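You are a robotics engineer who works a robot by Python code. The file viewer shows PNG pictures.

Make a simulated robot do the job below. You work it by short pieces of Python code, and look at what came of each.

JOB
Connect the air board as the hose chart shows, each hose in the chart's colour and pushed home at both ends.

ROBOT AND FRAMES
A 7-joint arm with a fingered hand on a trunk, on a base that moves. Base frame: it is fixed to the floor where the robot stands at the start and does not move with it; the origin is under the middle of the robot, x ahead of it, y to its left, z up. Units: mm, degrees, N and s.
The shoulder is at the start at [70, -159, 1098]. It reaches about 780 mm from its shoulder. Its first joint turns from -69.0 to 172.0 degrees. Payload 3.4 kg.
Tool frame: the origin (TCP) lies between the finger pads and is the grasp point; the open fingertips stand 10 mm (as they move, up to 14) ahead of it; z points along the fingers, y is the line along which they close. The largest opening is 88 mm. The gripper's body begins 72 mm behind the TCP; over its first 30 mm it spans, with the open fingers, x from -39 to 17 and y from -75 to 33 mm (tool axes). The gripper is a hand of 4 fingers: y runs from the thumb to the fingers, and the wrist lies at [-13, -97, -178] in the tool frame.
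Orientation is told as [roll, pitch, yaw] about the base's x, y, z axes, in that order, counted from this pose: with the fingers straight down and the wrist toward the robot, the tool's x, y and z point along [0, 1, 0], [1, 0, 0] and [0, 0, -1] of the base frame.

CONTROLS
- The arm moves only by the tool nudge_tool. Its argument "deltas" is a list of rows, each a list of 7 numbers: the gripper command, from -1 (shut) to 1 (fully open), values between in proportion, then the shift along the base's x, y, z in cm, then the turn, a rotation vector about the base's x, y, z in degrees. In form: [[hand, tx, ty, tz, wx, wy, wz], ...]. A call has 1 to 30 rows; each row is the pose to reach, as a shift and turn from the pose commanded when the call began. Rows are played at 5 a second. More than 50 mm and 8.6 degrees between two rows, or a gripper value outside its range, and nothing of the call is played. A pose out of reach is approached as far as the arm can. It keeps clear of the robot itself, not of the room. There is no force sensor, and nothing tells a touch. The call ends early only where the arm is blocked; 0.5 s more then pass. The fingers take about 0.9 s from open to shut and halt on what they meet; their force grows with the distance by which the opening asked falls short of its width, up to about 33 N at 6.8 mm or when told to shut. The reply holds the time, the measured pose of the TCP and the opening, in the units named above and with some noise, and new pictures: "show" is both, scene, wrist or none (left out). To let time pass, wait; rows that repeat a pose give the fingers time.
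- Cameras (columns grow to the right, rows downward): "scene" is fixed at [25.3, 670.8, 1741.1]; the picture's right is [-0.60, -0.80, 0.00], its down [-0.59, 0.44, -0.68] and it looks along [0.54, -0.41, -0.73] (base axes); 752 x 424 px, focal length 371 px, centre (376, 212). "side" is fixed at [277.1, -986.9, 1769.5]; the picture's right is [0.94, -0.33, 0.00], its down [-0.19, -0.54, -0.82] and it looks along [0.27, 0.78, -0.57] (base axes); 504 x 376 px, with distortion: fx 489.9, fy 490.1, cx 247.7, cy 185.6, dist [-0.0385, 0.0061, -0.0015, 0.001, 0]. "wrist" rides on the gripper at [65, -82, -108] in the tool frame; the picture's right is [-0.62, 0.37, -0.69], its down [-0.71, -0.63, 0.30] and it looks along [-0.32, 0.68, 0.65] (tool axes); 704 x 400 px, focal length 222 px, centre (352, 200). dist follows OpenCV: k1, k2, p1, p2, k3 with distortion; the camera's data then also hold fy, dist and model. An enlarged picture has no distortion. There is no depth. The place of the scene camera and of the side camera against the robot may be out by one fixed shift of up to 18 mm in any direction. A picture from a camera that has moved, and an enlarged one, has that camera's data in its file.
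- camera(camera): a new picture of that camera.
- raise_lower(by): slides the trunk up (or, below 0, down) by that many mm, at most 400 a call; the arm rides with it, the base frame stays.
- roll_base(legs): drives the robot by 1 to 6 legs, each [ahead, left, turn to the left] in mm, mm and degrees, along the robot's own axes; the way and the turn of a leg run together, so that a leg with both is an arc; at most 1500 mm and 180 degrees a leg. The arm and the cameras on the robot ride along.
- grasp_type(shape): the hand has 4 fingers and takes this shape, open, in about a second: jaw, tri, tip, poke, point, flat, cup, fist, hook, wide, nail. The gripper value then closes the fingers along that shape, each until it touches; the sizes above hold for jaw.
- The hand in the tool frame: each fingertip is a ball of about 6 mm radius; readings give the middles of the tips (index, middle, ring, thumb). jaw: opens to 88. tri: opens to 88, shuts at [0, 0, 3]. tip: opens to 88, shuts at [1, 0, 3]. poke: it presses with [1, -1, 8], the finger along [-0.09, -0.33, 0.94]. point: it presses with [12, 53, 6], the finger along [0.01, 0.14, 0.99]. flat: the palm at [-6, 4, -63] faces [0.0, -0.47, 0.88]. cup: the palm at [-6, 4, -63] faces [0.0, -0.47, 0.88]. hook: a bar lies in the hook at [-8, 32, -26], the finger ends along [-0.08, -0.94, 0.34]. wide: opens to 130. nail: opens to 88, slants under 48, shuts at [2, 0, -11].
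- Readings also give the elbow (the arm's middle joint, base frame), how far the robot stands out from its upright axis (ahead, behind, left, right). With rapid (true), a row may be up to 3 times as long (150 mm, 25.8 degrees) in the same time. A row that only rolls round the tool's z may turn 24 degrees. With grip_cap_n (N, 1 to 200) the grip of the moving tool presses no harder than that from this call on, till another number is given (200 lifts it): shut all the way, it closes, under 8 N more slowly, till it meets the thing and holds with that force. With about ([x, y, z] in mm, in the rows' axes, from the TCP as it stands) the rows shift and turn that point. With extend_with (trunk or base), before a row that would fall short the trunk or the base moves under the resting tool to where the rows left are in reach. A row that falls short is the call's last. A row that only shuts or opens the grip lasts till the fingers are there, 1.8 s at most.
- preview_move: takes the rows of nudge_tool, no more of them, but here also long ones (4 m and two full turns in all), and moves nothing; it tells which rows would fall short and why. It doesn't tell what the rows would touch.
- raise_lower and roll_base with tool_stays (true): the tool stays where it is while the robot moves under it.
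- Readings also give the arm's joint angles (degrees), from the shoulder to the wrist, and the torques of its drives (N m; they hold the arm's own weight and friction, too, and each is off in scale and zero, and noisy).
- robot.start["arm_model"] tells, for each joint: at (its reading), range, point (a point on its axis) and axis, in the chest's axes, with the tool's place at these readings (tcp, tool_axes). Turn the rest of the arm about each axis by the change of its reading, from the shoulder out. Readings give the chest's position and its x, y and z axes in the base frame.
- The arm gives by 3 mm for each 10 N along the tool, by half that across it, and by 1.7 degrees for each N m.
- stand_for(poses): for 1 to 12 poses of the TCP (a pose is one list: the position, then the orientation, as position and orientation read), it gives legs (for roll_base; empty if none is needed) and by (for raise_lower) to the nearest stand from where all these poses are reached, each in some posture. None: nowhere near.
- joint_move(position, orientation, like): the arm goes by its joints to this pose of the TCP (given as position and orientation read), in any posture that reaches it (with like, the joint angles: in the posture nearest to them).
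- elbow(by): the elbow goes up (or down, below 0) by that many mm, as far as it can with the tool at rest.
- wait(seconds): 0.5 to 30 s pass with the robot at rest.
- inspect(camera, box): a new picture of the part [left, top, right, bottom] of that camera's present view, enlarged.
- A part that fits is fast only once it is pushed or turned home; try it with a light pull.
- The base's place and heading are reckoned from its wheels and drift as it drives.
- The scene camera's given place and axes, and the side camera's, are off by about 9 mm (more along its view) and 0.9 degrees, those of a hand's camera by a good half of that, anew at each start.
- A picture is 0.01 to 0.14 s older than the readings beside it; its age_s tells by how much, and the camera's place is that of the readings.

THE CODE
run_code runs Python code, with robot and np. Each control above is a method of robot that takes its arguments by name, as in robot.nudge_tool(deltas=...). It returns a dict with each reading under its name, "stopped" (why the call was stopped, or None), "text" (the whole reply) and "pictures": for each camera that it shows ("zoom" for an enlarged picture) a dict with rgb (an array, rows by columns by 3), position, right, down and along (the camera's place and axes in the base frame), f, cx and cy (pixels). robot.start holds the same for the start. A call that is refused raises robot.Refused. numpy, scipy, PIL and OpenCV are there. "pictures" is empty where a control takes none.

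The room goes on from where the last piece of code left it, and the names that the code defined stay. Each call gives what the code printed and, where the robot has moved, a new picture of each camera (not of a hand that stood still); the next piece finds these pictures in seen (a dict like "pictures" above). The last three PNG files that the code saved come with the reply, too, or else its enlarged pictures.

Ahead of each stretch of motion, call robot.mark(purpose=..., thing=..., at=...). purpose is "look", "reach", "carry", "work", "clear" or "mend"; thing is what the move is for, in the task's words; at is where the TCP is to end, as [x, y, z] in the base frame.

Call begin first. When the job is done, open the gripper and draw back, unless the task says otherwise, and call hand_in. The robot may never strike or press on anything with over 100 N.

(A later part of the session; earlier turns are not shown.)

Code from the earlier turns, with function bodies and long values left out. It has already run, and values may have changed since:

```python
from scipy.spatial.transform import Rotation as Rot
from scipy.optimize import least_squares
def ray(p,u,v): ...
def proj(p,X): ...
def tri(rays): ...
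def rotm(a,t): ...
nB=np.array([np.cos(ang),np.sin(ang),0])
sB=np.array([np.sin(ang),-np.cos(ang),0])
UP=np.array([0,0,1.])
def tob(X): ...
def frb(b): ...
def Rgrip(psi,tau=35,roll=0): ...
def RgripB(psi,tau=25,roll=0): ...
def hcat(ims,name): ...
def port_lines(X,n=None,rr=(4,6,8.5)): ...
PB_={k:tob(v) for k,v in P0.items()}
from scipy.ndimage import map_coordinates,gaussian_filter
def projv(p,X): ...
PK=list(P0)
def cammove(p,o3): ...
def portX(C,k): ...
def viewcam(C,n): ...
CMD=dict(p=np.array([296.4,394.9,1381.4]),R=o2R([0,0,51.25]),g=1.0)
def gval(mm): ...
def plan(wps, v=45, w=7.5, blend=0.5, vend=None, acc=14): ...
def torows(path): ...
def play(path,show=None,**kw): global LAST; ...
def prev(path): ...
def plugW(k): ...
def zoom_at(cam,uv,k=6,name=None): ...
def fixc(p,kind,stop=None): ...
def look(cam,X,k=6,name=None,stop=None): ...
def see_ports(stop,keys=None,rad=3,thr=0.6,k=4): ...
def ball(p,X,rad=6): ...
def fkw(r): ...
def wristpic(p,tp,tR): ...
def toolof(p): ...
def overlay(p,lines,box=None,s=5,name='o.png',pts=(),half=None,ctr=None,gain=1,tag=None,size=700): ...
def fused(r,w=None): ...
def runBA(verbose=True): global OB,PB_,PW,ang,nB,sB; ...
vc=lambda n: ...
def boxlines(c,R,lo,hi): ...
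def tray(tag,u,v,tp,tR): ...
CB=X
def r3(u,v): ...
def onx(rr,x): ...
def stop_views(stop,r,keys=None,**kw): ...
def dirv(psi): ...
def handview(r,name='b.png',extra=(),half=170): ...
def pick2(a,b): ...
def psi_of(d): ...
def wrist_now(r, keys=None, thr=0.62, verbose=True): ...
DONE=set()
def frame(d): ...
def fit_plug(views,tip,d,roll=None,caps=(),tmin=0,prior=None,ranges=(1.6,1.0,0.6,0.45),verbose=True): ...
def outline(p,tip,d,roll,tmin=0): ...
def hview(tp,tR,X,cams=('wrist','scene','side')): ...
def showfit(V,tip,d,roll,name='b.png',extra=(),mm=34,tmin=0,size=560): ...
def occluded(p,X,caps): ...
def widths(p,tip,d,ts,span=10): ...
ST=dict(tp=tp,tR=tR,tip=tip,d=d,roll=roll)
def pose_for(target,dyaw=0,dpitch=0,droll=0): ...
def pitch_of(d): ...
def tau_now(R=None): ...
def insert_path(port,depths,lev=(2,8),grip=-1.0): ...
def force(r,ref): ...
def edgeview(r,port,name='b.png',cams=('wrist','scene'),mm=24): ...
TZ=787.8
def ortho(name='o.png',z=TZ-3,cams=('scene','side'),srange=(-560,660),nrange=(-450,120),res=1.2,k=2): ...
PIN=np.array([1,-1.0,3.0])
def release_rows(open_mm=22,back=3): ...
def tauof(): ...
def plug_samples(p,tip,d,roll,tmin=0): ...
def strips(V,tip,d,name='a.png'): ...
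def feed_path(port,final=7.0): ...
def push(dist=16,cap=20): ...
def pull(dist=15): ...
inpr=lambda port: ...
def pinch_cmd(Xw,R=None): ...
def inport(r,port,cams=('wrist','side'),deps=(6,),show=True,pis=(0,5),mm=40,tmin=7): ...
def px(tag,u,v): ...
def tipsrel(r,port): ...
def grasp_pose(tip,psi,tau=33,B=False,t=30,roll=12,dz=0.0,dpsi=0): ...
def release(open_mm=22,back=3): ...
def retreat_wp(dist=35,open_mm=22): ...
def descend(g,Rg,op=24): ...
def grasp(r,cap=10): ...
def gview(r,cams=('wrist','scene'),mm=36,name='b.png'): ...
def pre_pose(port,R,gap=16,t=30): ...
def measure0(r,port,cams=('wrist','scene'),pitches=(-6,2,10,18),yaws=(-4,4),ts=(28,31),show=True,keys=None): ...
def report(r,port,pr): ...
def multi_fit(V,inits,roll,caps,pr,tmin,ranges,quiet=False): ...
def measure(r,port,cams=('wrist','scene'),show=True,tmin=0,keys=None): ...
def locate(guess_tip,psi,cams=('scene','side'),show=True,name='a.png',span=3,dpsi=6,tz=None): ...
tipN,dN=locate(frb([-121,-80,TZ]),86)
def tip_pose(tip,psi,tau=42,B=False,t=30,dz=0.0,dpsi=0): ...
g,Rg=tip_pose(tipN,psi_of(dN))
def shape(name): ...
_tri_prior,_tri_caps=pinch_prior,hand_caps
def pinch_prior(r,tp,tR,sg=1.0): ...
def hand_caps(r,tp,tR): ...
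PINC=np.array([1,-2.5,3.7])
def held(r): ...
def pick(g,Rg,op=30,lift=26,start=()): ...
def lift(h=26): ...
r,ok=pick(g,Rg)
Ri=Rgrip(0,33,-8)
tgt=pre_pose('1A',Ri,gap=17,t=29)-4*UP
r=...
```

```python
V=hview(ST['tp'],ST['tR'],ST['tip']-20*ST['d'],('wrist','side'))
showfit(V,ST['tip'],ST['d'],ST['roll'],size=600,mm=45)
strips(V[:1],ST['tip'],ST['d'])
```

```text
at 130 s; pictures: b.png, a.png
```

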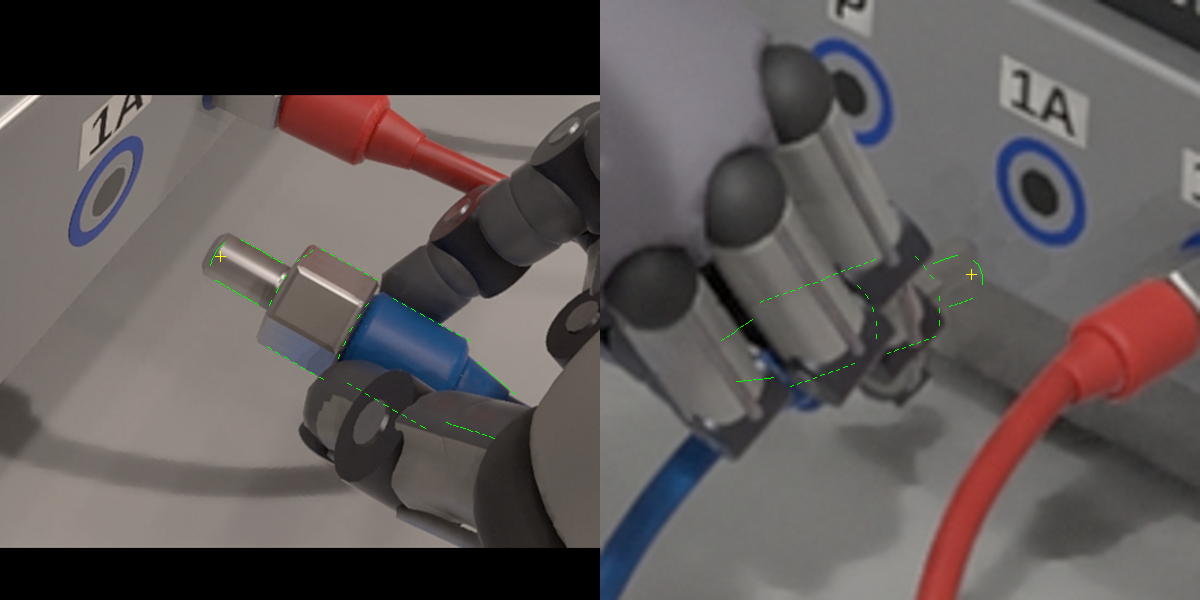

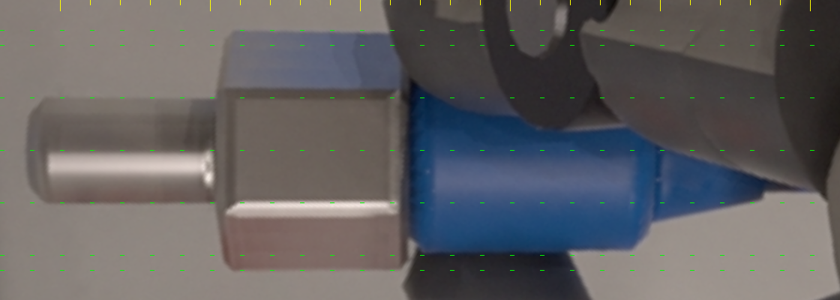

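```python
X,e=pick2(('v0',213,253),('v1',964,257));print(tob(X)-PB_['1A'],e)
m=ST['tp']+ST['tR']@PINC;d0=(X-m)/np.linalg.norm(X-m)
def refit(r,port,V,X,d0=None,ranges=(.9,.6,.45),mm=36,**kw):
    tp,tR=ST['tp'],ST['tR'];m=tp+tR@PINC;pr=pinch_prior(r,tp,tR)
    if d0 is None: d0=(X-m)/np.linalg.norm(X-m)
    tip,d,rl=multi_fit(V,[(X+x*d0,d0) for x in(-.6,0,.6)],None,hand_caps(r,tp,tR),pr,0,ranges)
    ST.update(tip=tip,d=d,roll=rl,V=V);report(r,port,pr);showfit(V,tip,d,rl,size=500,mm=mm,**kw)
refit(r,'1A',V,X)
```

```text
[  0.79 -17.75  -2.9 ] [0.15013569236232222, 0.15013569236226842]
plug tip [ 39.8  -17.14 849.68] yaw 0.0 pitch 3.4 roll -5 inliers [57, 17] of [58, 18]
plug tip [ 39.8  -17.14 849.67] yaw 0.0 pitch 3.4 roll -5 inliers [57, 16] of [58, 17]
t 28.9 off [ 0.11  1.03 -0.21] radial-10.8 [ 0.86  0.07 -0.26] tau 33.0 | tip - port (s,n,z) [  0.87 -17.14  -2.56]
at 130 s; pictures: b.png
```

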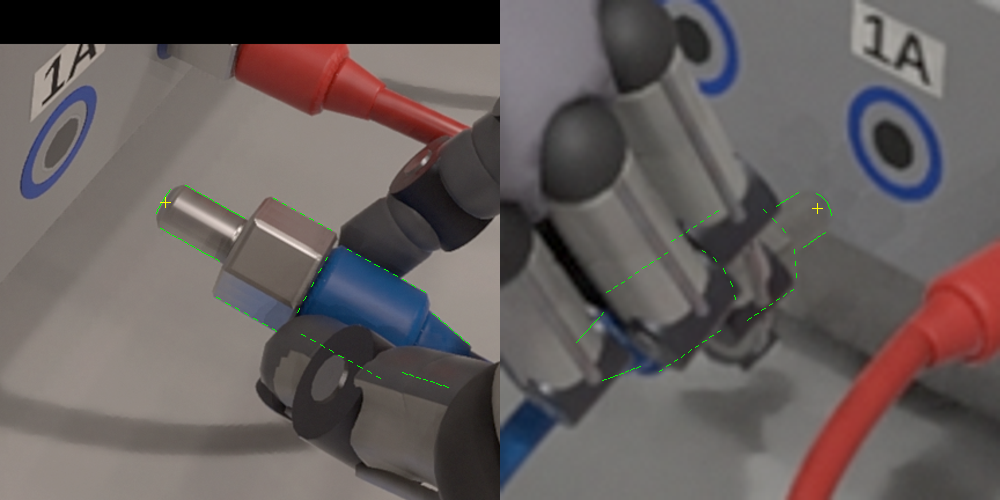

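```python
def approach(port,dyaw=None,dpitch=0,gap=2.5):
    d=ST['d'];tgt=PW[port]-gap*d/(d@nB)
    p_,R_=pose_for(tgt,-psi_of(d) if dyaw is None else dyaw,dpitch)
    return play(plan([(p_,R_,-1)],v=8))
def axis_err(port):
    tip,d=ST['tip'],ST['d'];e=tip+d*((PW[port]-tip)@nB)/(d@nB)-PW[port];return np.array([e@sB,e[2]])
r=approach('1A');measure(r,'1A',cams=('wrist','side'),show=False);print('axis at mouth',axis_err('1A'))
V0=ST['V'];robot.mark(purpose='work',thing='blue hose into port 1A',at=(PW['1A']-20*nB).tolist())
ref=dict(r)
if abs(axis_err('1A')).max()<2.5:
    r=play(feed_path('1A'));print('F',force(r,ref))
    edgeview(r,'1A',cams=('wrist','side'),mm=32,name='a.png')
showfit(V0,ST['tip'],ST['d'],ST['roll'],size=400,mm=30)
```

```text
t 130.7 tcp [ 39.79 -34.07 852.8 ] err [-0.38  0.14 -0.72] [-0.09 -0.04  0.09] gap 8.6 q [ 74  35  75  75  41 100  -5] elbow [ 157. -262. 1119.] chest z 1193.1
ports ['P'] corr [ 0.39 -0.64  0.29  0.01 -0.   -0.01] res 0.06894666743022526
plug tip [ 40.35  -1.55 851.35] yaw -1.1 pitch 2.4 roll -5 inliers [54, 18] of [57, 18]
plug tip [ 39.2   -1.86 852.84] yaw 0.6 pitch 4.5 roll -4 inliers [55, 17] of [56, 19]
t 29.3 off [-0.23  1.43  0.32] radial-10.8 [1.19 0.26 0.43] tau 33.0 | tip - port (s,n,z) [ 1.42 -1.55 -0.88]
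axis at mouth [ 1.45 -0.82]
t 132.3 tcp [ 40.19 -27.59 855.4 ] err [ 0.9  -1.9  -0.22] [0.05 0.13 0.08] gap 7.5 q [74 34 75 73 41 99 -7] elbow [ 149. -263. 1117.] chest z 1193.0
F [-1.28  6.16  0.54]
at 132 s; pictures: scene, wrist, side, a.png, b.png
```

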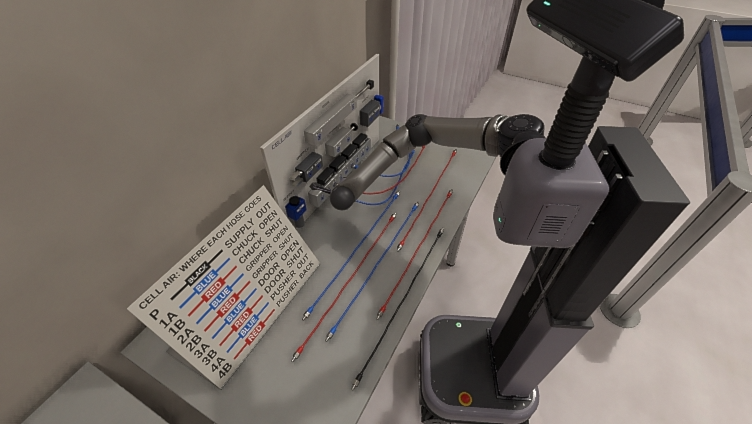

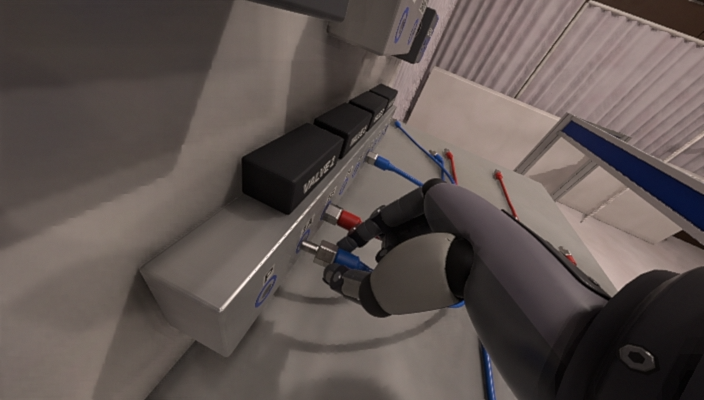

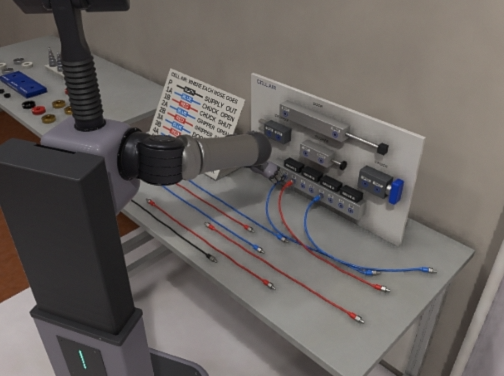

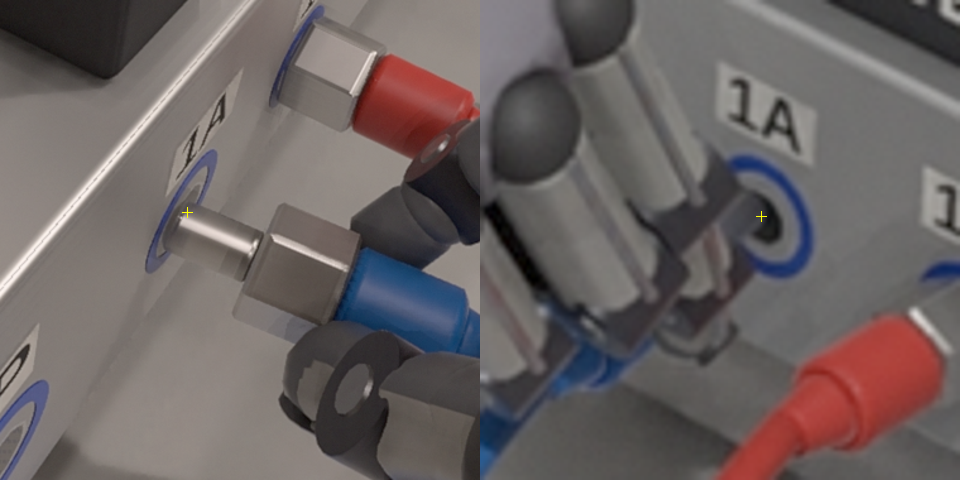

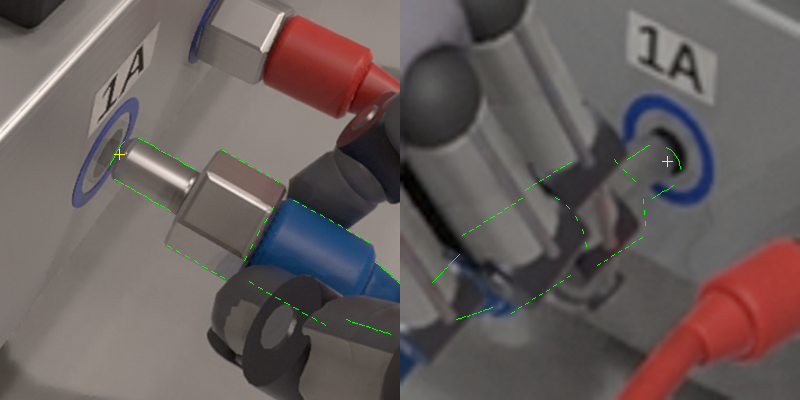

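```python
c=CMD['p'].copy()
r=play([(c-3.5*nB,CMD['R'],-1),(c-6*nB+0.7*sB-1.5*UP,CMD['R'],-1),(c-6.5*nB+1.2*sB-2.8*UP,CMD['R'],-1)]);print('F',force(r,ref))
def rawview(r,port,cams=('wrist','side'),mm=20,name='b.png',size=600,back=8):
    tp,tR=wrist_now(r);C=PW[port]-back*nB;V=hview(tp,tR,C,cams);ST.update(tp=tp,tR=tR,V=V);ims=[]
    for i,p in enumerate(V):
        q=dict(p);a=p['rgb'].astype(float);q['rgb']=np.clip((a-25)*1.7,0,255)
        ims.append(overlay(q,port_lines(PW[port],rr=(9,)),name=None,ctr=C,half=mm*p['f']/((C-p['position'])@p['along']),gain=1.2,size=size,tag='v%d'%i))
    hcat(ims,name);return V
V=rawview(r,'1A')
```

```text
t 133.6 tcp [ 40.49 -32.41 852.8 ] err [ 0.   -0.22 -0.02] [ 0.04 -0.09  0.11] gap 9.7 q [74 35 75 74 41 99 -6] elbow [ 149. -262. 1117.] chest z 1193.0
F [ 0.08 -0.49  0.25]
ports [] corr [0. 0. 0. 0. 0. 0.] res None
at 134 s; pictures: scene, wrist, side, b.png
```

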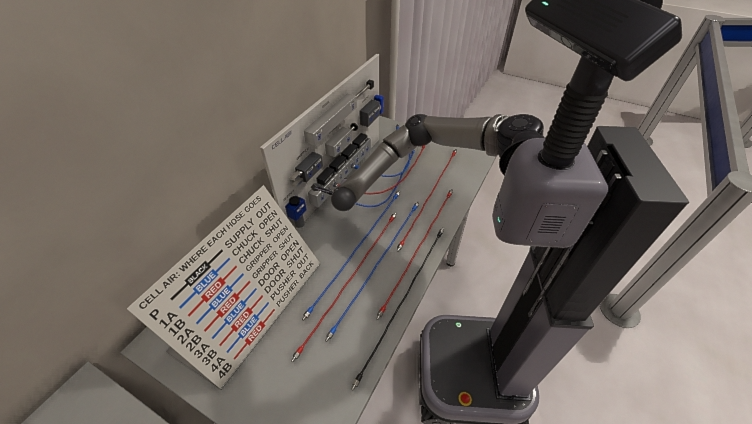

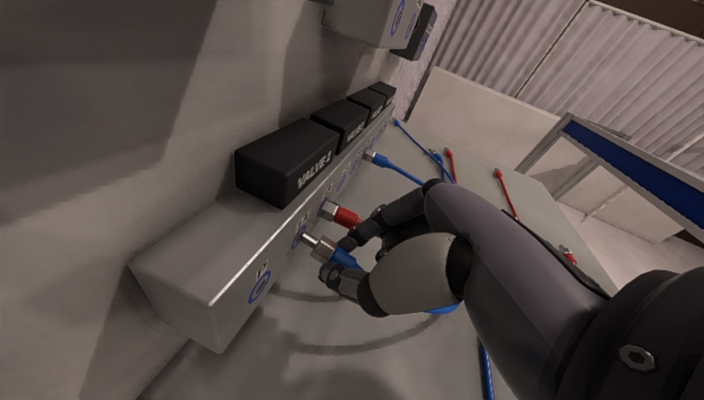

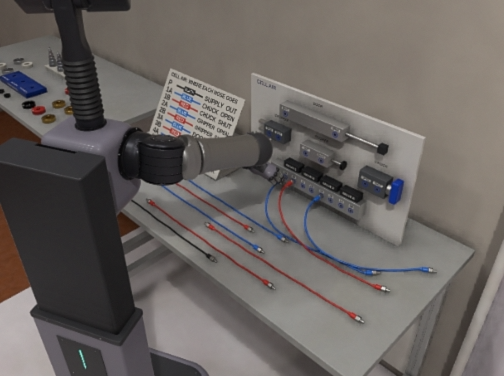

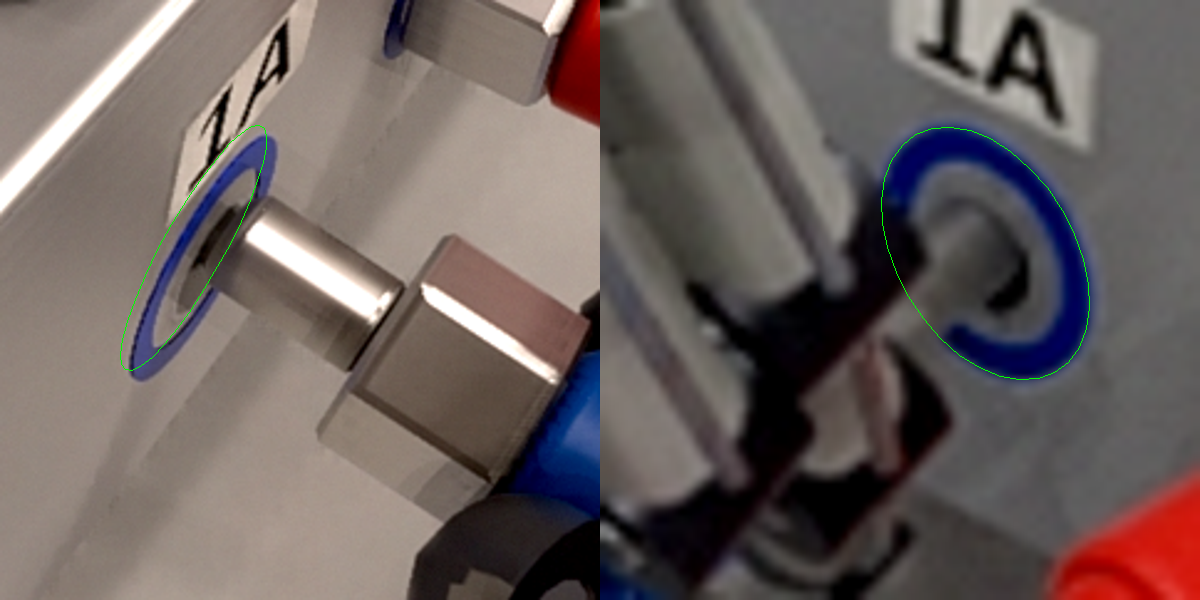

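```python
def ring_blue(p,X,rad=3.5):
    th=np.linspace(0,2*np.pi,90,endpoint=False);E=np.cos(th)[:,None]*sB+np.sin(th)[:,None]*UP
    a=p['rgb'].astype(np.float32);b=np.clip((a[...,2]-a[...,0])/(a.sum(-1)/3+20),-0.05,0.5);b=gaussian_filter(b,0.6)
    mm=p['f']/((X-p['position'])@p['along']);Ui=[projv(p,X+r_*E)-.5 for r_ in(7.1,7.8,8.5)];Uo=[projv(p,X+r_*E)-.5 for r_ in(5.4,6.1,9.5,10.2)]
    f=lambda U,s:map_coordinates(b,[(U[None,:,1]+s[:,1:2]),(U[None,:,0]+s[:,0:1])],order=1,mode='nearest')
    c=np.zeros(2)
    for R_,st in((rad*mm,max(1.0,rad*mm/16)),(2.5,0.25)):
        g=np.arange(-R_,R_+1e-6,st);s=np.stack(np.meshgrid(g,g),-1).reshape(-1,2)+c
        sc_=(np.mean([f(U,s) for U in Ui],0)-np.mean([f(U,s) for U in Uo],0)).mean(1);c=s[np.argmax(sc_)]
    return projv(p,X)+c,float(sc_.max())
def wrist_now(r,keys=None,thr=0.1,verbose=True):
    w0=robot.camera(camera='wrist')['pictures']['wrist'];tp,tR=fused(r,w0);e=tp-CMD['p']
    if np.linalg.norm(e)<2.5: tp=(tp*3+CMD['p'])/4
    cam=lambda p,tp,tR:fixc(wristpic(p,tp,tR),'wrist');w=cam(w0,tp,tR);ob=[];caps=hand_caps(r,tp,tR)
    for key in sorted([k for k in (keys or PK) if k not in DONE and k!='SUP'],key=lambda k:np.linalg.norm(PW[k]-tp)):
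        X=PW[key]
        if (X-w['position'])@w['along']<20 or occluded(w,X,caps): continue
        uv=proj(w,X)
        if not(20<uv[0]<684 and 20<uv[1]<380): continue
        if ((X-w['position'])@nB)/np.linalg.norm(X-w['position'])<0.1: continue
        z=zoom_at('wrist',uv,4);p=cam(z,tp,tR);u1,sc_=ring_blue(p,X)
        if sc_>thr: ob.append((key,z,u1,round(sc_,2)))
        if len(ob)>=5: break
    def res(x):
        R=Rot.from_rotvec(np.radians(x[3:])).as_matrix()@tR
        return np.concatenate([(proj(cam(z,tp+x[:3],R),PW[k])-u)/0.8 for k,z,u,_ in ob]+[x[:3]/0.6,x[3:]/0.1])
    s=least_squares(res,np.zeros(6),loss='cauchy',f_scale=2);x=s.x
    if verbose: print('ports',[(o[0],o[3]) for o in ob],'corr',x[:3],'res %.1f'%(np.abs(s.fun[:-6]).max()*.8 if ob else -1))
    return tp+x[:3],Rot.from_rotvec(np.radians(x[3:])).as_matrix()@tR
uvw=px('v0',237,237);uvs=px('v1',980,250)
tp,tR=wrist_now(r);Vw=fixc(wristpic(V[0],tp,tR),'wrist');ST.update(tp=tp,tR=tR)
X,e=tri([ray(Vw,*uvw),ray(V[1],*uvs)]);print(tob(X)-PB_['1A'],e)
refit(r,'1A',[Vw,V[1]],X,mm=26,extra=port_lines(PW['1A'],rr=(9,)));print(axis_err('1A'))
```

```text
ports [('1A', 0.3), ('P', 0.47), ('2A', 0.27), ('2B', 0.19), ('PB', 0.24)] corr [ 1.04  0.01 -0.15] res 0.4
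[ 1.1  -1.58  1.72] [0.22831806774702487, 0.22831806774699737]
plug tip [ 40.57  -1.24 853.52] yaw -2.1 pitch 7.2 roll 54 inliers [52, 13] of [52, 17]
plug tip [ 40.68  -0.71 853.75] yaw -3.2 pitch 8.6 roll 11 inliers [42, 19] of [45, 21]
t 27.8 off [ 0.16  0.98 -0.45] radial-10.8 [ 0.82  0.56 -0.53] tau 33.0 | tip - port (s,n,z) [ 1.64 -1.24  1.29]
[1.68 1.45]
at 134 s; pictures: b.png
```

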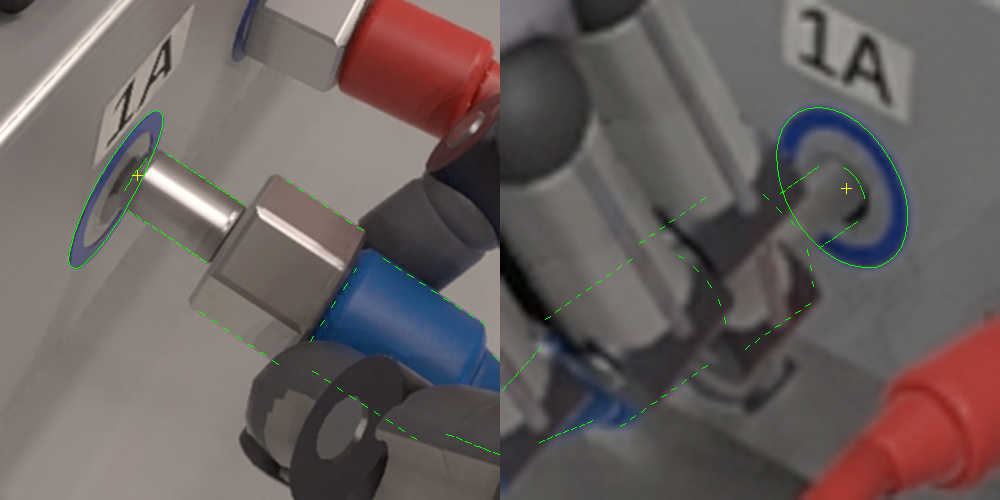

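```python
def feed_path(port,final=7.5,tweak=np.zeros(3)):
    tip,d=ST['tip'],ST['d'];m=ST['tp']+ST['tR']@PINC;t=(tip-m)@d;m0=tip-t*d;a=np.degrees(np.arccos(d@nB));out=[]
    s0=max(-2.0,(tip-PW[port])@nB)
    steps=[(s0,1),(0.5,1),(2.5,1),(3.5,.68),(4.5,.38),(6,.12),(final,0)] if a>11 else [(s0,1),(0.5,1),(3,1),(5.5,.5),(final,0)]
    for dp,k in steps:
        dk=d*k+nB*(1-k);dk/=np.linalg.norm(dk);out.append((CMD['p']+(PW[port]-(t-dp)*dk-m0)+tweak,CMD['R'],-1.0))
    return out
ref=dict(r)
r=play(feed_path('1A',tweak=-0.2*UP));print('F',force(r,ref),r['fingertips'])
V=rawview(r,'1A',mm=28,size=500,back=14)
```

```text
t 135.2 tcp [ 41.43 -25.74 854.3 ] err [ 1.55 -2.05 -0.53] [-0.09 -0.04  0.19] gap 7.0 q [74 34 75 72 41 98 -7] elbow [ 150. -264. 1117.] chest z 1192.9
F [-0.86  5.    0.66] [[1.0, 8.9, 4.1], [-7.5, -2.1, -48.2], [-21.2, -3.9, -54.0], [0.9, -11.9, 2.4]]
ports [('1A', 0.21), ('P', 0.44), ('2A', 0.21), ('2B', 0.14), ('PO', 0.35)] corr [ 0.25 -0.34  0.04] res 0.2
at 135 s; pictures: scene, wrist, side, b.png
```

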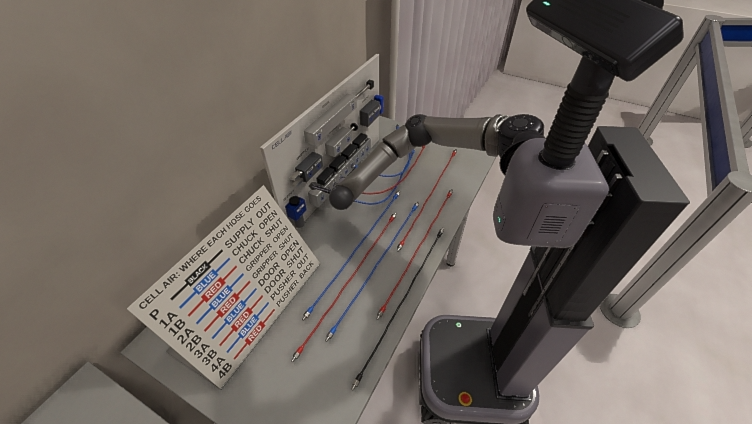

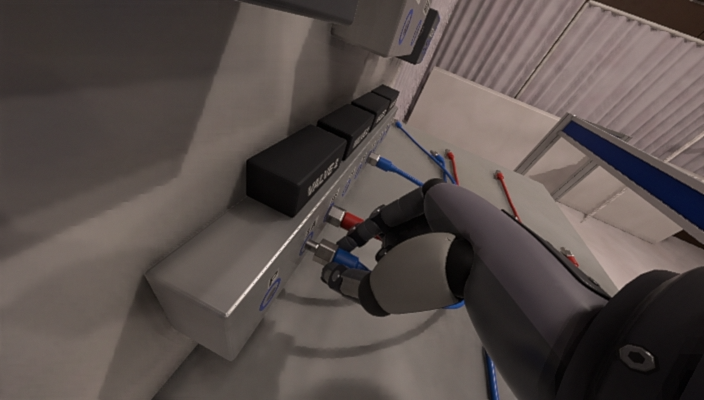

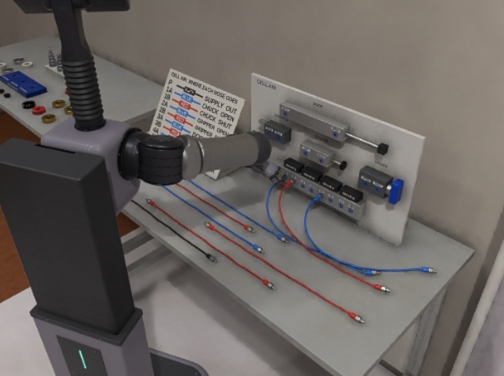

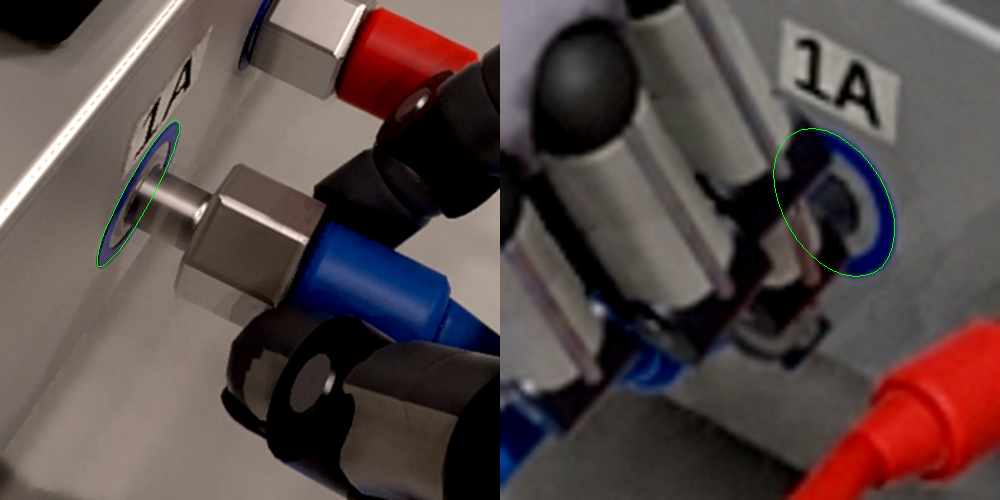

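```python
c=CMD['p'].copy();bias=-2.0*sB-1.5*UP
r=play([(c+nB*x+bias*x/15,CMD['R'],-1) for x in(0,0.5,3,6,8)],grip_cap_n=15);F=force(r,ref);print('F',F,r['fingertips'])
if abs(F[2])<3.5:
    r=play([(c+nB*x+bias*x/15,CMD['R'],-1) for x in(8,10,12,14,15)],grip_cap_n=21);print('F',force(r,ref),r['fingertips'])
V=rawview(r,'1A',mm=28,size=500,back=14)
```

```text
t 136.6 tcp [ 39.37 -19.94 855.5 ] err [ 0.56 -4.25  1.47] [-0.13  0.04  0.18] gap 5.4 q [74 33 75 70 41 97 -8] elbow [ 146. -265. 1115.] chest z 1192.1
F [-2.48 12.59 -0.74] [[1.0, 8.9, 4.1], [-7.4, -2.2, -48.5], [-21.2, -2.5, -54.2], [0.3, -11.0, 1.2]]
t 138.0 tcp [ 37.87 -16.42 854.4 ] err [-0.01 -7.73  1.07] [-0.13  0.04 -0.02] gap 4.7 q [74 32 75 67 41 96 -9] elbow [ 141. -265. 1117.] chest z 1192.2
F [-2.61 16.39 -1.73] [[1.0, 8.9, 4.1], [-7.4, -2.2, -48.5], [-21.2, -2.5, -54.2], [-0.3, -10.6, 1.7]]
ports [('P', 0.21), ('PO', 0.22)] corr [ 0.74 -0.92  0.17] res 0.2
at 138 s; pictures: scene, wrist, side, b.png
```

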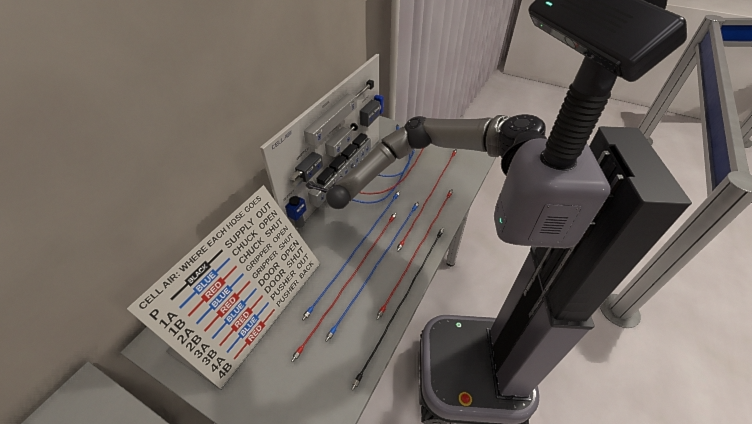

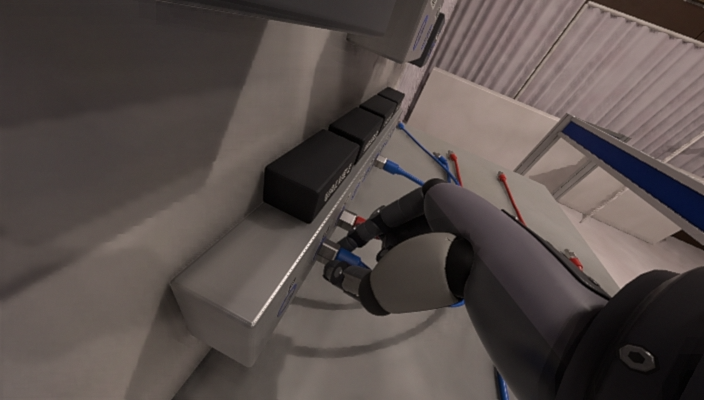

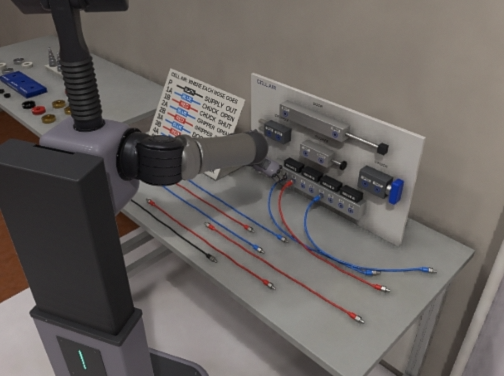

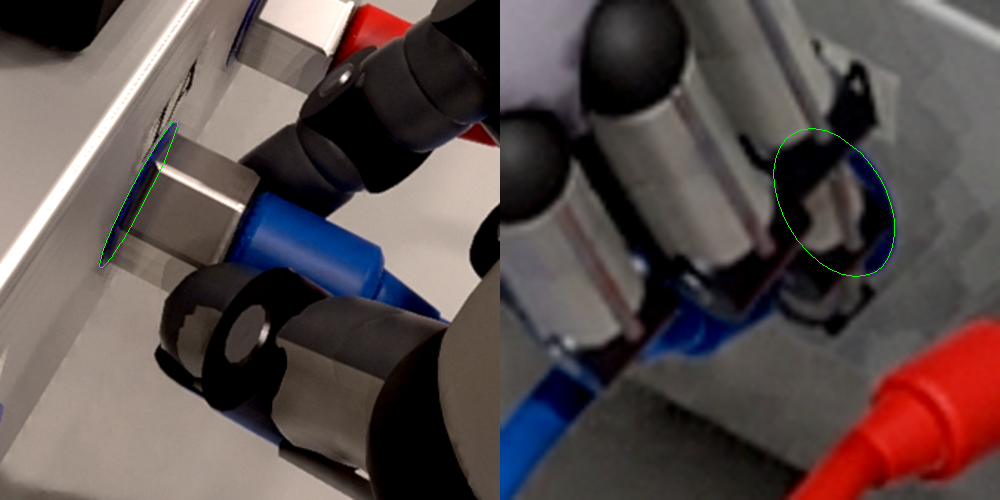

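```python
def pull(bias,dist=14.0):
    c=CMD['p'].copy();r=play([(c-k*dist*nB-min(1,k*1.4)*bias,CMD['R'],-1) for k in(.35,.7,.9,1)]);F=force(r,ref);print('pull F',F);return r
r=pull(bias)
V=rawview(r,'1A',cams=('wrist',),mm=22,size=360,back=12,name='a.png')
ortho(srange=(-500,660),res=1.25,cams=('side','scene'))
```

```text
t 139.2 tcp [ 40.71 -20.16 855.  ] err [0.83 2.53 0.17] [ 0.09 -0.18  0.22] gap 4.1 q [74 34 74 71 41 98 -7] elbow [ 145. -266. 1118.] chest z 1192.5
pull F [ 1.61 -6.78  1.56]
ports [('1A', 0.12), ('P', 0.32), ('2A', 0.15), ('PO', 0.28)] corr [ 0.36 -0.06 -0.5 ] res 0.9
at 139 s; pictures: scene, wrist, side, a.png, o.png
```

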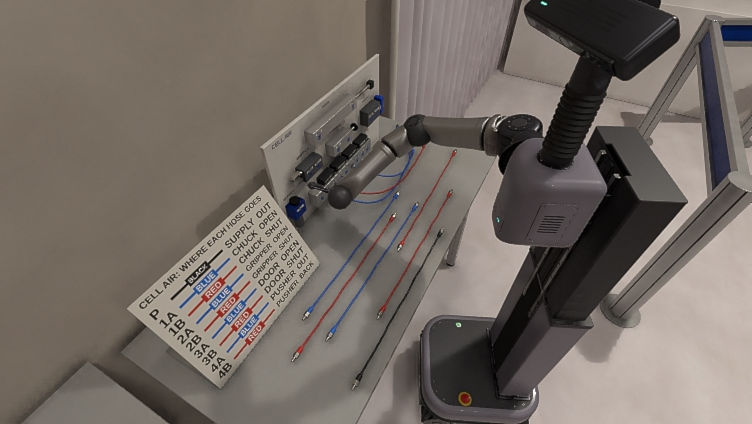

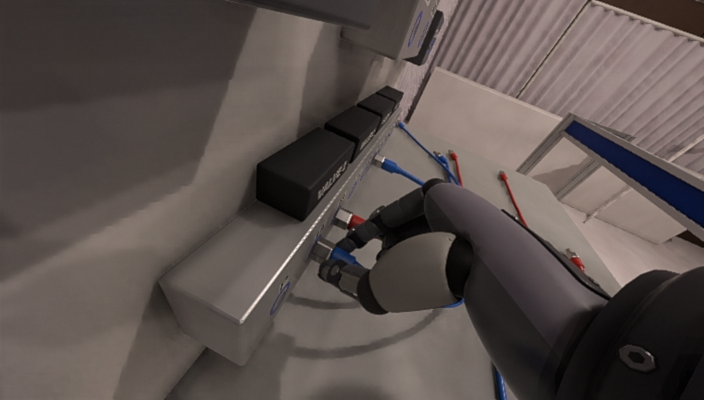

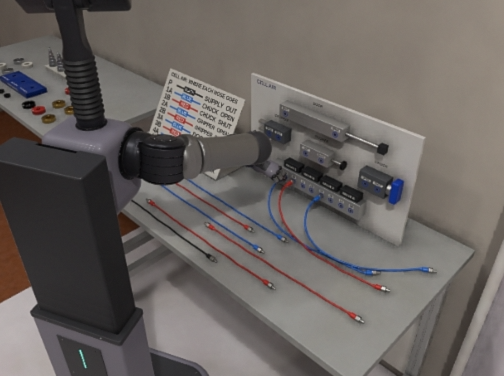

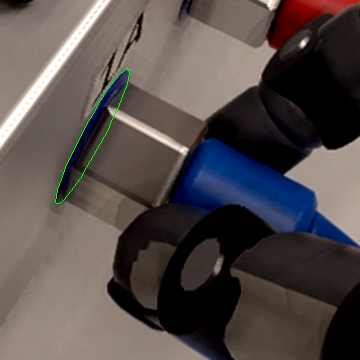

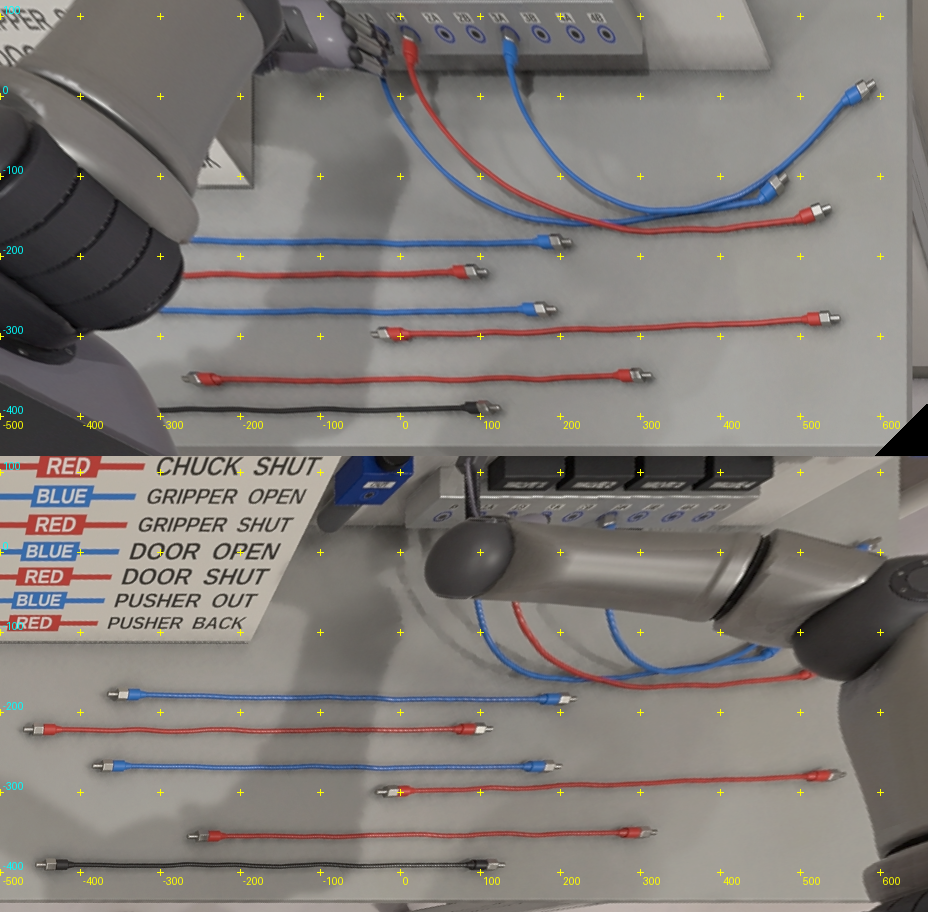

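```python
DONE.add('1A')
tipN,dN=locate(plugW('B3R'),-90,span=1.5,dpsi=3)
g,Rg=tip_pose(tipN,psi_of(dN),tau=40,dpsi=10)
robot.mark(purpose='clear',thing='blue hose in port 1A',at=retreat_wp()[0].tolist())
r=release(22,3)
robot.mark(purpose='reach',thing='third blue hose, right plug',at=g.tolist())
st=[retreat_wp(35,22),(frb([115,-145,890]),Rgrip(-40,37),gval(28)),(g+45*UP,Rg,gval(28))]
prev(plan(st+[(g,Rg,gval(28))]))
r,ok=pick(g,Rg,28,start=st)
gview(r)
```

```text
plug tip [ 216.3  -183.95  786.89] yaw -89.8 pitch -0.2 roll -0 inliers [61, 61] of [66, 62]
plug tip [ 216.82 -183.87  786.74] yaw -89.6 pitch -0.4 roll -0 inliers [59, 59] of [67, 64]
t 139.9 tcp [ 40.08 -19.4  853.7 ] err [ 0.2   0.29 -1.13] [-0.    0.    0.19] gap 15.7 q [74 34 74 71 41 97 -7] elbow [ 147. -261. 1121.] chest z 1192.9
16 rows; every row is in reach
fingertips at the last pose, as now bent (base frame): [[747.0, 50.0, 787.0], [736.0, 90.0, 822.0], [728.0, 103.0, 818.0], [771.0, 66.0, 790.0]]
t 144.0 tcp [ 182.48 -187.75  791.  ] err [-1.34 -2.21  2.34] [-0.06  0.08  0.12] gap 29.0 q [ 77  41  53  67 100  97  54] elbow [ 188. -268. 1123.] chest z 1190.1
t 144.9 tcp [ 182.88 -187.61  790.9 ] err [-0.94 -2.07  2.24] [-0.06  0.08  0.22] gap 12.8 q [ 77  41  53  67 100  97  54] elbow [ 188. -268. 1123.] chest z 1190.0
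tip heights over plug axis [-0.05 27.13  0.26]
at 145 s; pictures: scene, wrist, side, a.png, b.png
```

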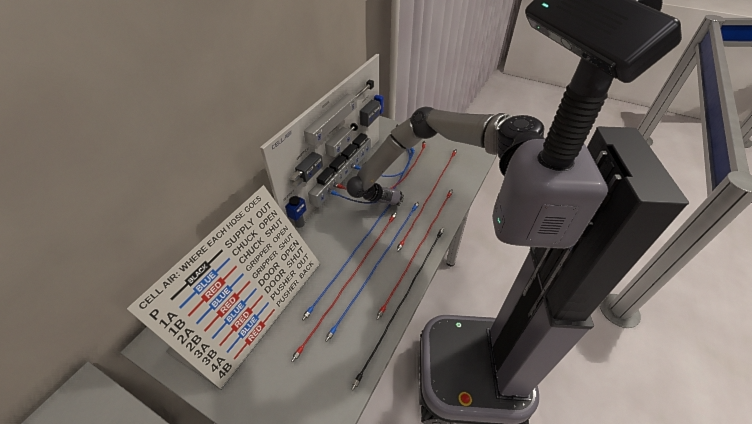

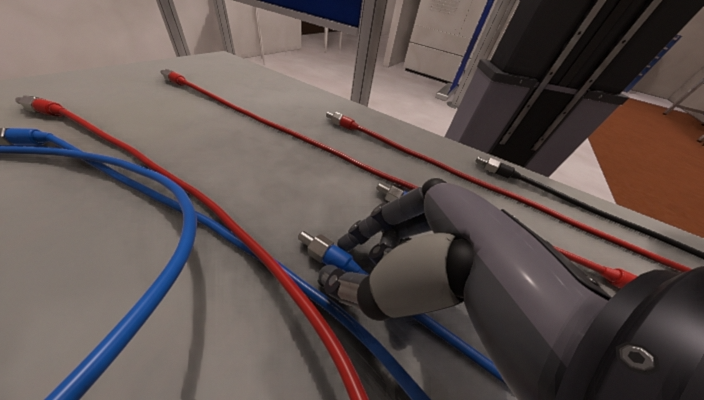

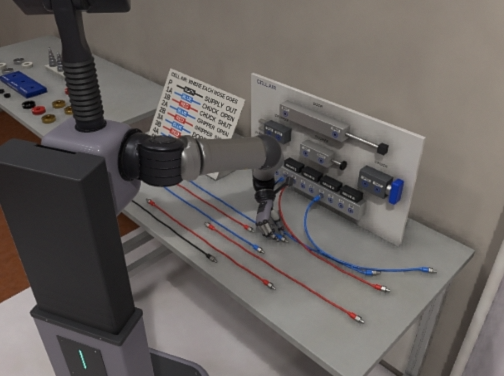

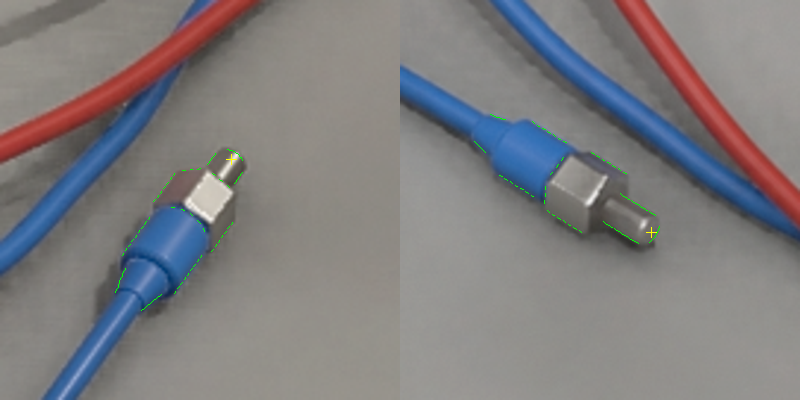

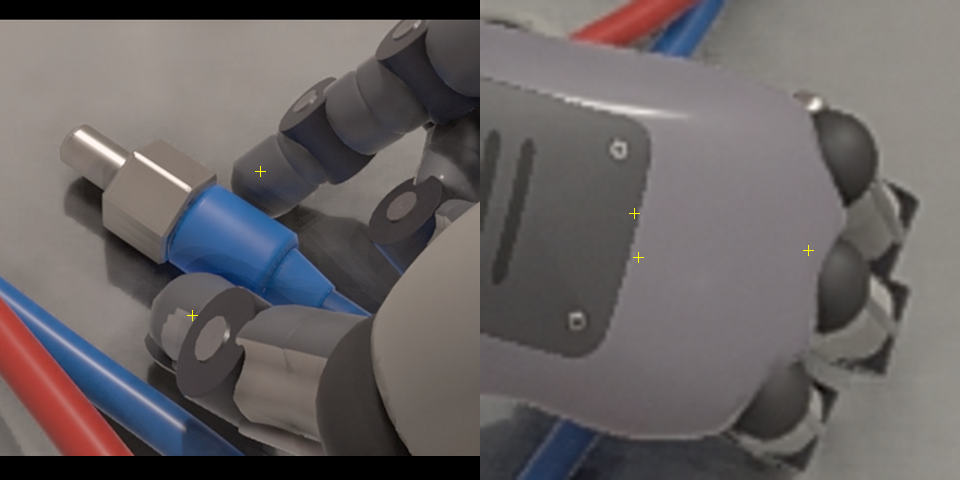

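```python
print(r['fingertips'])
r=play([(CMD['p']+1.0*UP,CMD['R'],-1)]*3);print(r['fingertips'])
gview(r,cams=('wrist','side'))
```

```text
[[1.8, 12.5, 4.1], [-8.2, -3.9, -39.8], [-21.3, -6.4, -46.6], [1.3, -14.2, 3.2]]
t 146.1 tcp [ 182.95 -184.53  789.7 ] err [-0.87  1.01  0.04] [0.1  0.2  0.22] gap 9.4 q [ 77  41  53  67 100  97  54] elbow [ 188. -268. 1123.] chest z 1190.0
[[1.1, 9.2, 4.4], [-7.3, -3.5, -47.1], [-20.8, -4.6, -53.3], [1.2, -12.9, 3.4]]
tip heights over plug axis [-0.72 33.38  0.07]
at 146 s; pictures: scene, wrist, side, b.png
```

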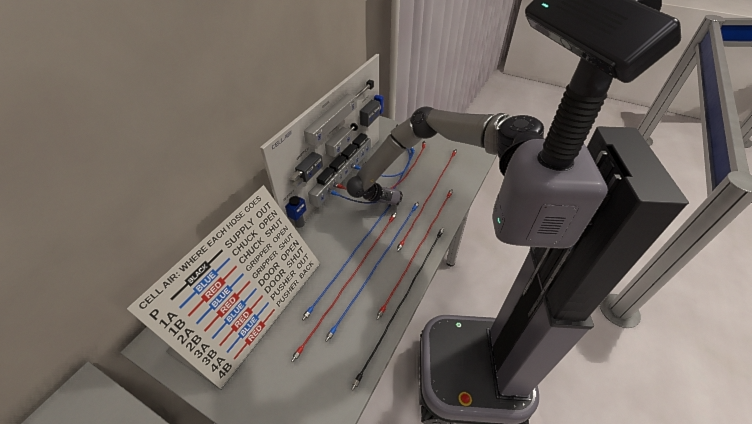

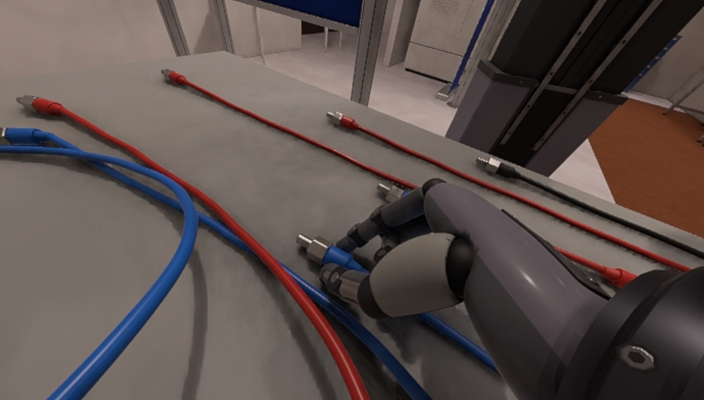

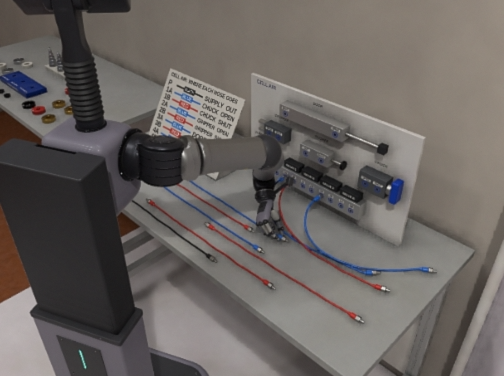

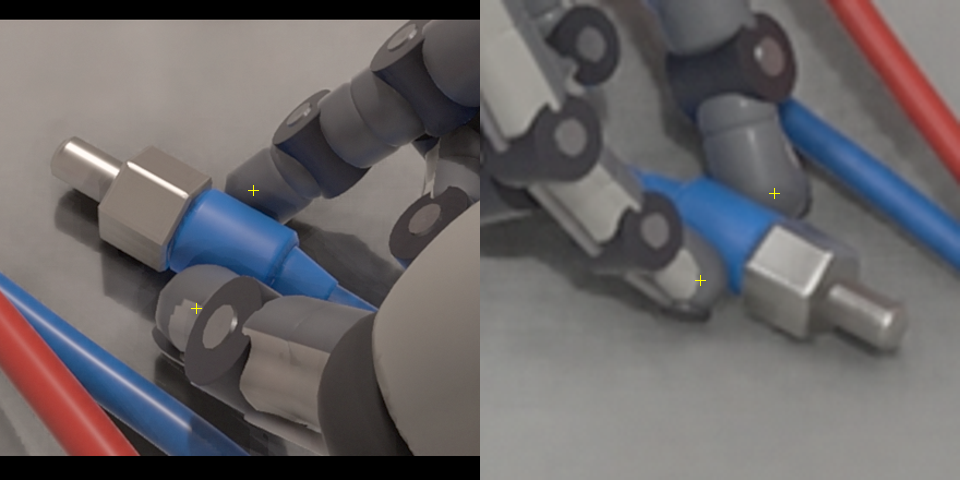

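```python
def pick(g,Rg,op=30,start=()):
    r=play(plan(list(start)+[(g+12*UP,Rg,gval(op),20),(g-0.5*UP,Rg,gval(op),10)]));f=np.array(r['fingertips'])
    if abs(f[0][1]-f[3][1]-op-12)>6: print('odd opening',f);return r,False
    r=play([(CMD['p'],CMD['R'],-1.0)]*3,grip_cap_n=8);print(r['fingertips'])
    return r,held(r)
def measure0(r,port,cams=('wrist','side'),pitches=(-4,4,12,20),yaws=(-6,0,6),ts=(29,32),show=True):
    tp,tR=wrist_now(r);m=tp+tR@PINC
    V=hview(tp,tR,m+14*nB,cams);caps=hand_caps(r,tp,tR);pr=pinch_prior(r,tp,tR)
    ini=[(m+t*x,x) for x in [rotm(UP,np.radians(y))@rotm(sB,np.radians(p))@nB for p in pitches for y in yaws] for t in ts]
    o=multi_fit(V[:1],ini,15,caps,pr,0,(2.4,1.4,.7),quiet=True)
    o=multi_fit(V[:1],[(o[0]+x*o[1],o[1]) for x in(-2,-1,0,1,2)],None,caps,pr,0,(1.0,.6,.45),quiet=True)
    # slide the tip along the hand camera's ray, and let the second view choose
    w=V[0]['position'];u=(o[0]-w)/np.linalg.norm(o[0]-w);c=o[0]-o[1]*((o[0]-m)@o[1]);ini=[]
    for k in np.arange(-7.5,7.6,1.5):
        t_=o[0]+k*u;ini.append((t_,(t_-c)/np.linalg.norm(t_-c)))
    tip,d,rl=multi_fit(V,ini,o[2],caps,pr,0,(.9,.6,.45))
    ST.update(tp=tp,tR=tR,tip=tip,d=d,roll=rl,V=V);report(r,port,pr)
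    if show: showc(V,tip,d,rl,port)
def showc(V,tip,d,rl,port,mm=27,size=520,name='b.png'):
    W=[]
    for p in V: q=dict(p);q['rgb']=np.clip((p['rgb'].astype(float)-20)*1.55,0,255);W.append(q)
    ims=[overlay(p,outline(p,tip,d,rl)[::2]+port_lines(PW[port],rr=(9,)),name=None,pts=[tip],ctr=tip-12*d,half=mm*p['f']/((tip-p['position'])@p['along']),gain=1.25,tag='v%d'%i,size=size) for i,p in enumerate(W)]
    hcat(ims,name)
Ri=Rgrip(0,33,-8);tgt=pre_pose('2A',Ri,gap=17,t=31)-2*UP
robot.mark(purpose='carry',thing='blue hose to port 2A',at=tgt.tolist())
r=lift(30)
if held(r):
    r=play(plan([(frb([165,-150,870]),Rgrip(-45,37,-4),-1),(tgt-28*nB+14*UP+6*sB,Rgrip(-4,33,-8),-1),(tgt,Ri,-1,15)],v=28,w=6.5))
    measure0(r,'2A')
```

```text
t 147.4 tcp [ 183.36 -185.95  819.2 ] err [-0.46 -0.41 -0.46] [0.04 0.28 0.22] gap 9.5 q [ 82  44  53  74 100 100  56] elbow [ 202. -266. 1141.] chest z 1190.1
[1.1, 9.2, 4.4] [0.0, -13.0, 2.8] True
t 150.9 tcp [116.65 -49.96 853.4 ] err [-0.4   0.9   0.29] [-0.18 -0.09 -0.04] gap 9.2 q [97 39 38 90 58 85  8] elbow [ 180. -257. 1193.] chest z 1187.0
ports [('2A', 0.5), ('2B', 0.46), ('3B', 0.31), ('4A', 0.22), ('4B', 0.18)] corr [-0.22 -0.14 -0.04] res 0.3
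plug tip [120.05 -17.13 851.84] yaw -9.8 pitch 2.0 roll -2 inliers [63, 11] of [64, 13]
plug tip [120.85 -16.98 850.76] yaw -11.2 pitch 0.1 roll -2 inliers [61, 11] of [65, 12]
t 31.4 off [ 0.47  0.15 -0.79] radial-10.8 [ 0.12  1.72 -1.  ] tau 33.0 | tip - port (s,n,z) [  5.12 -17.13  -0.39]
at 151 s; pictures: scene, wrist, side, b.png
```

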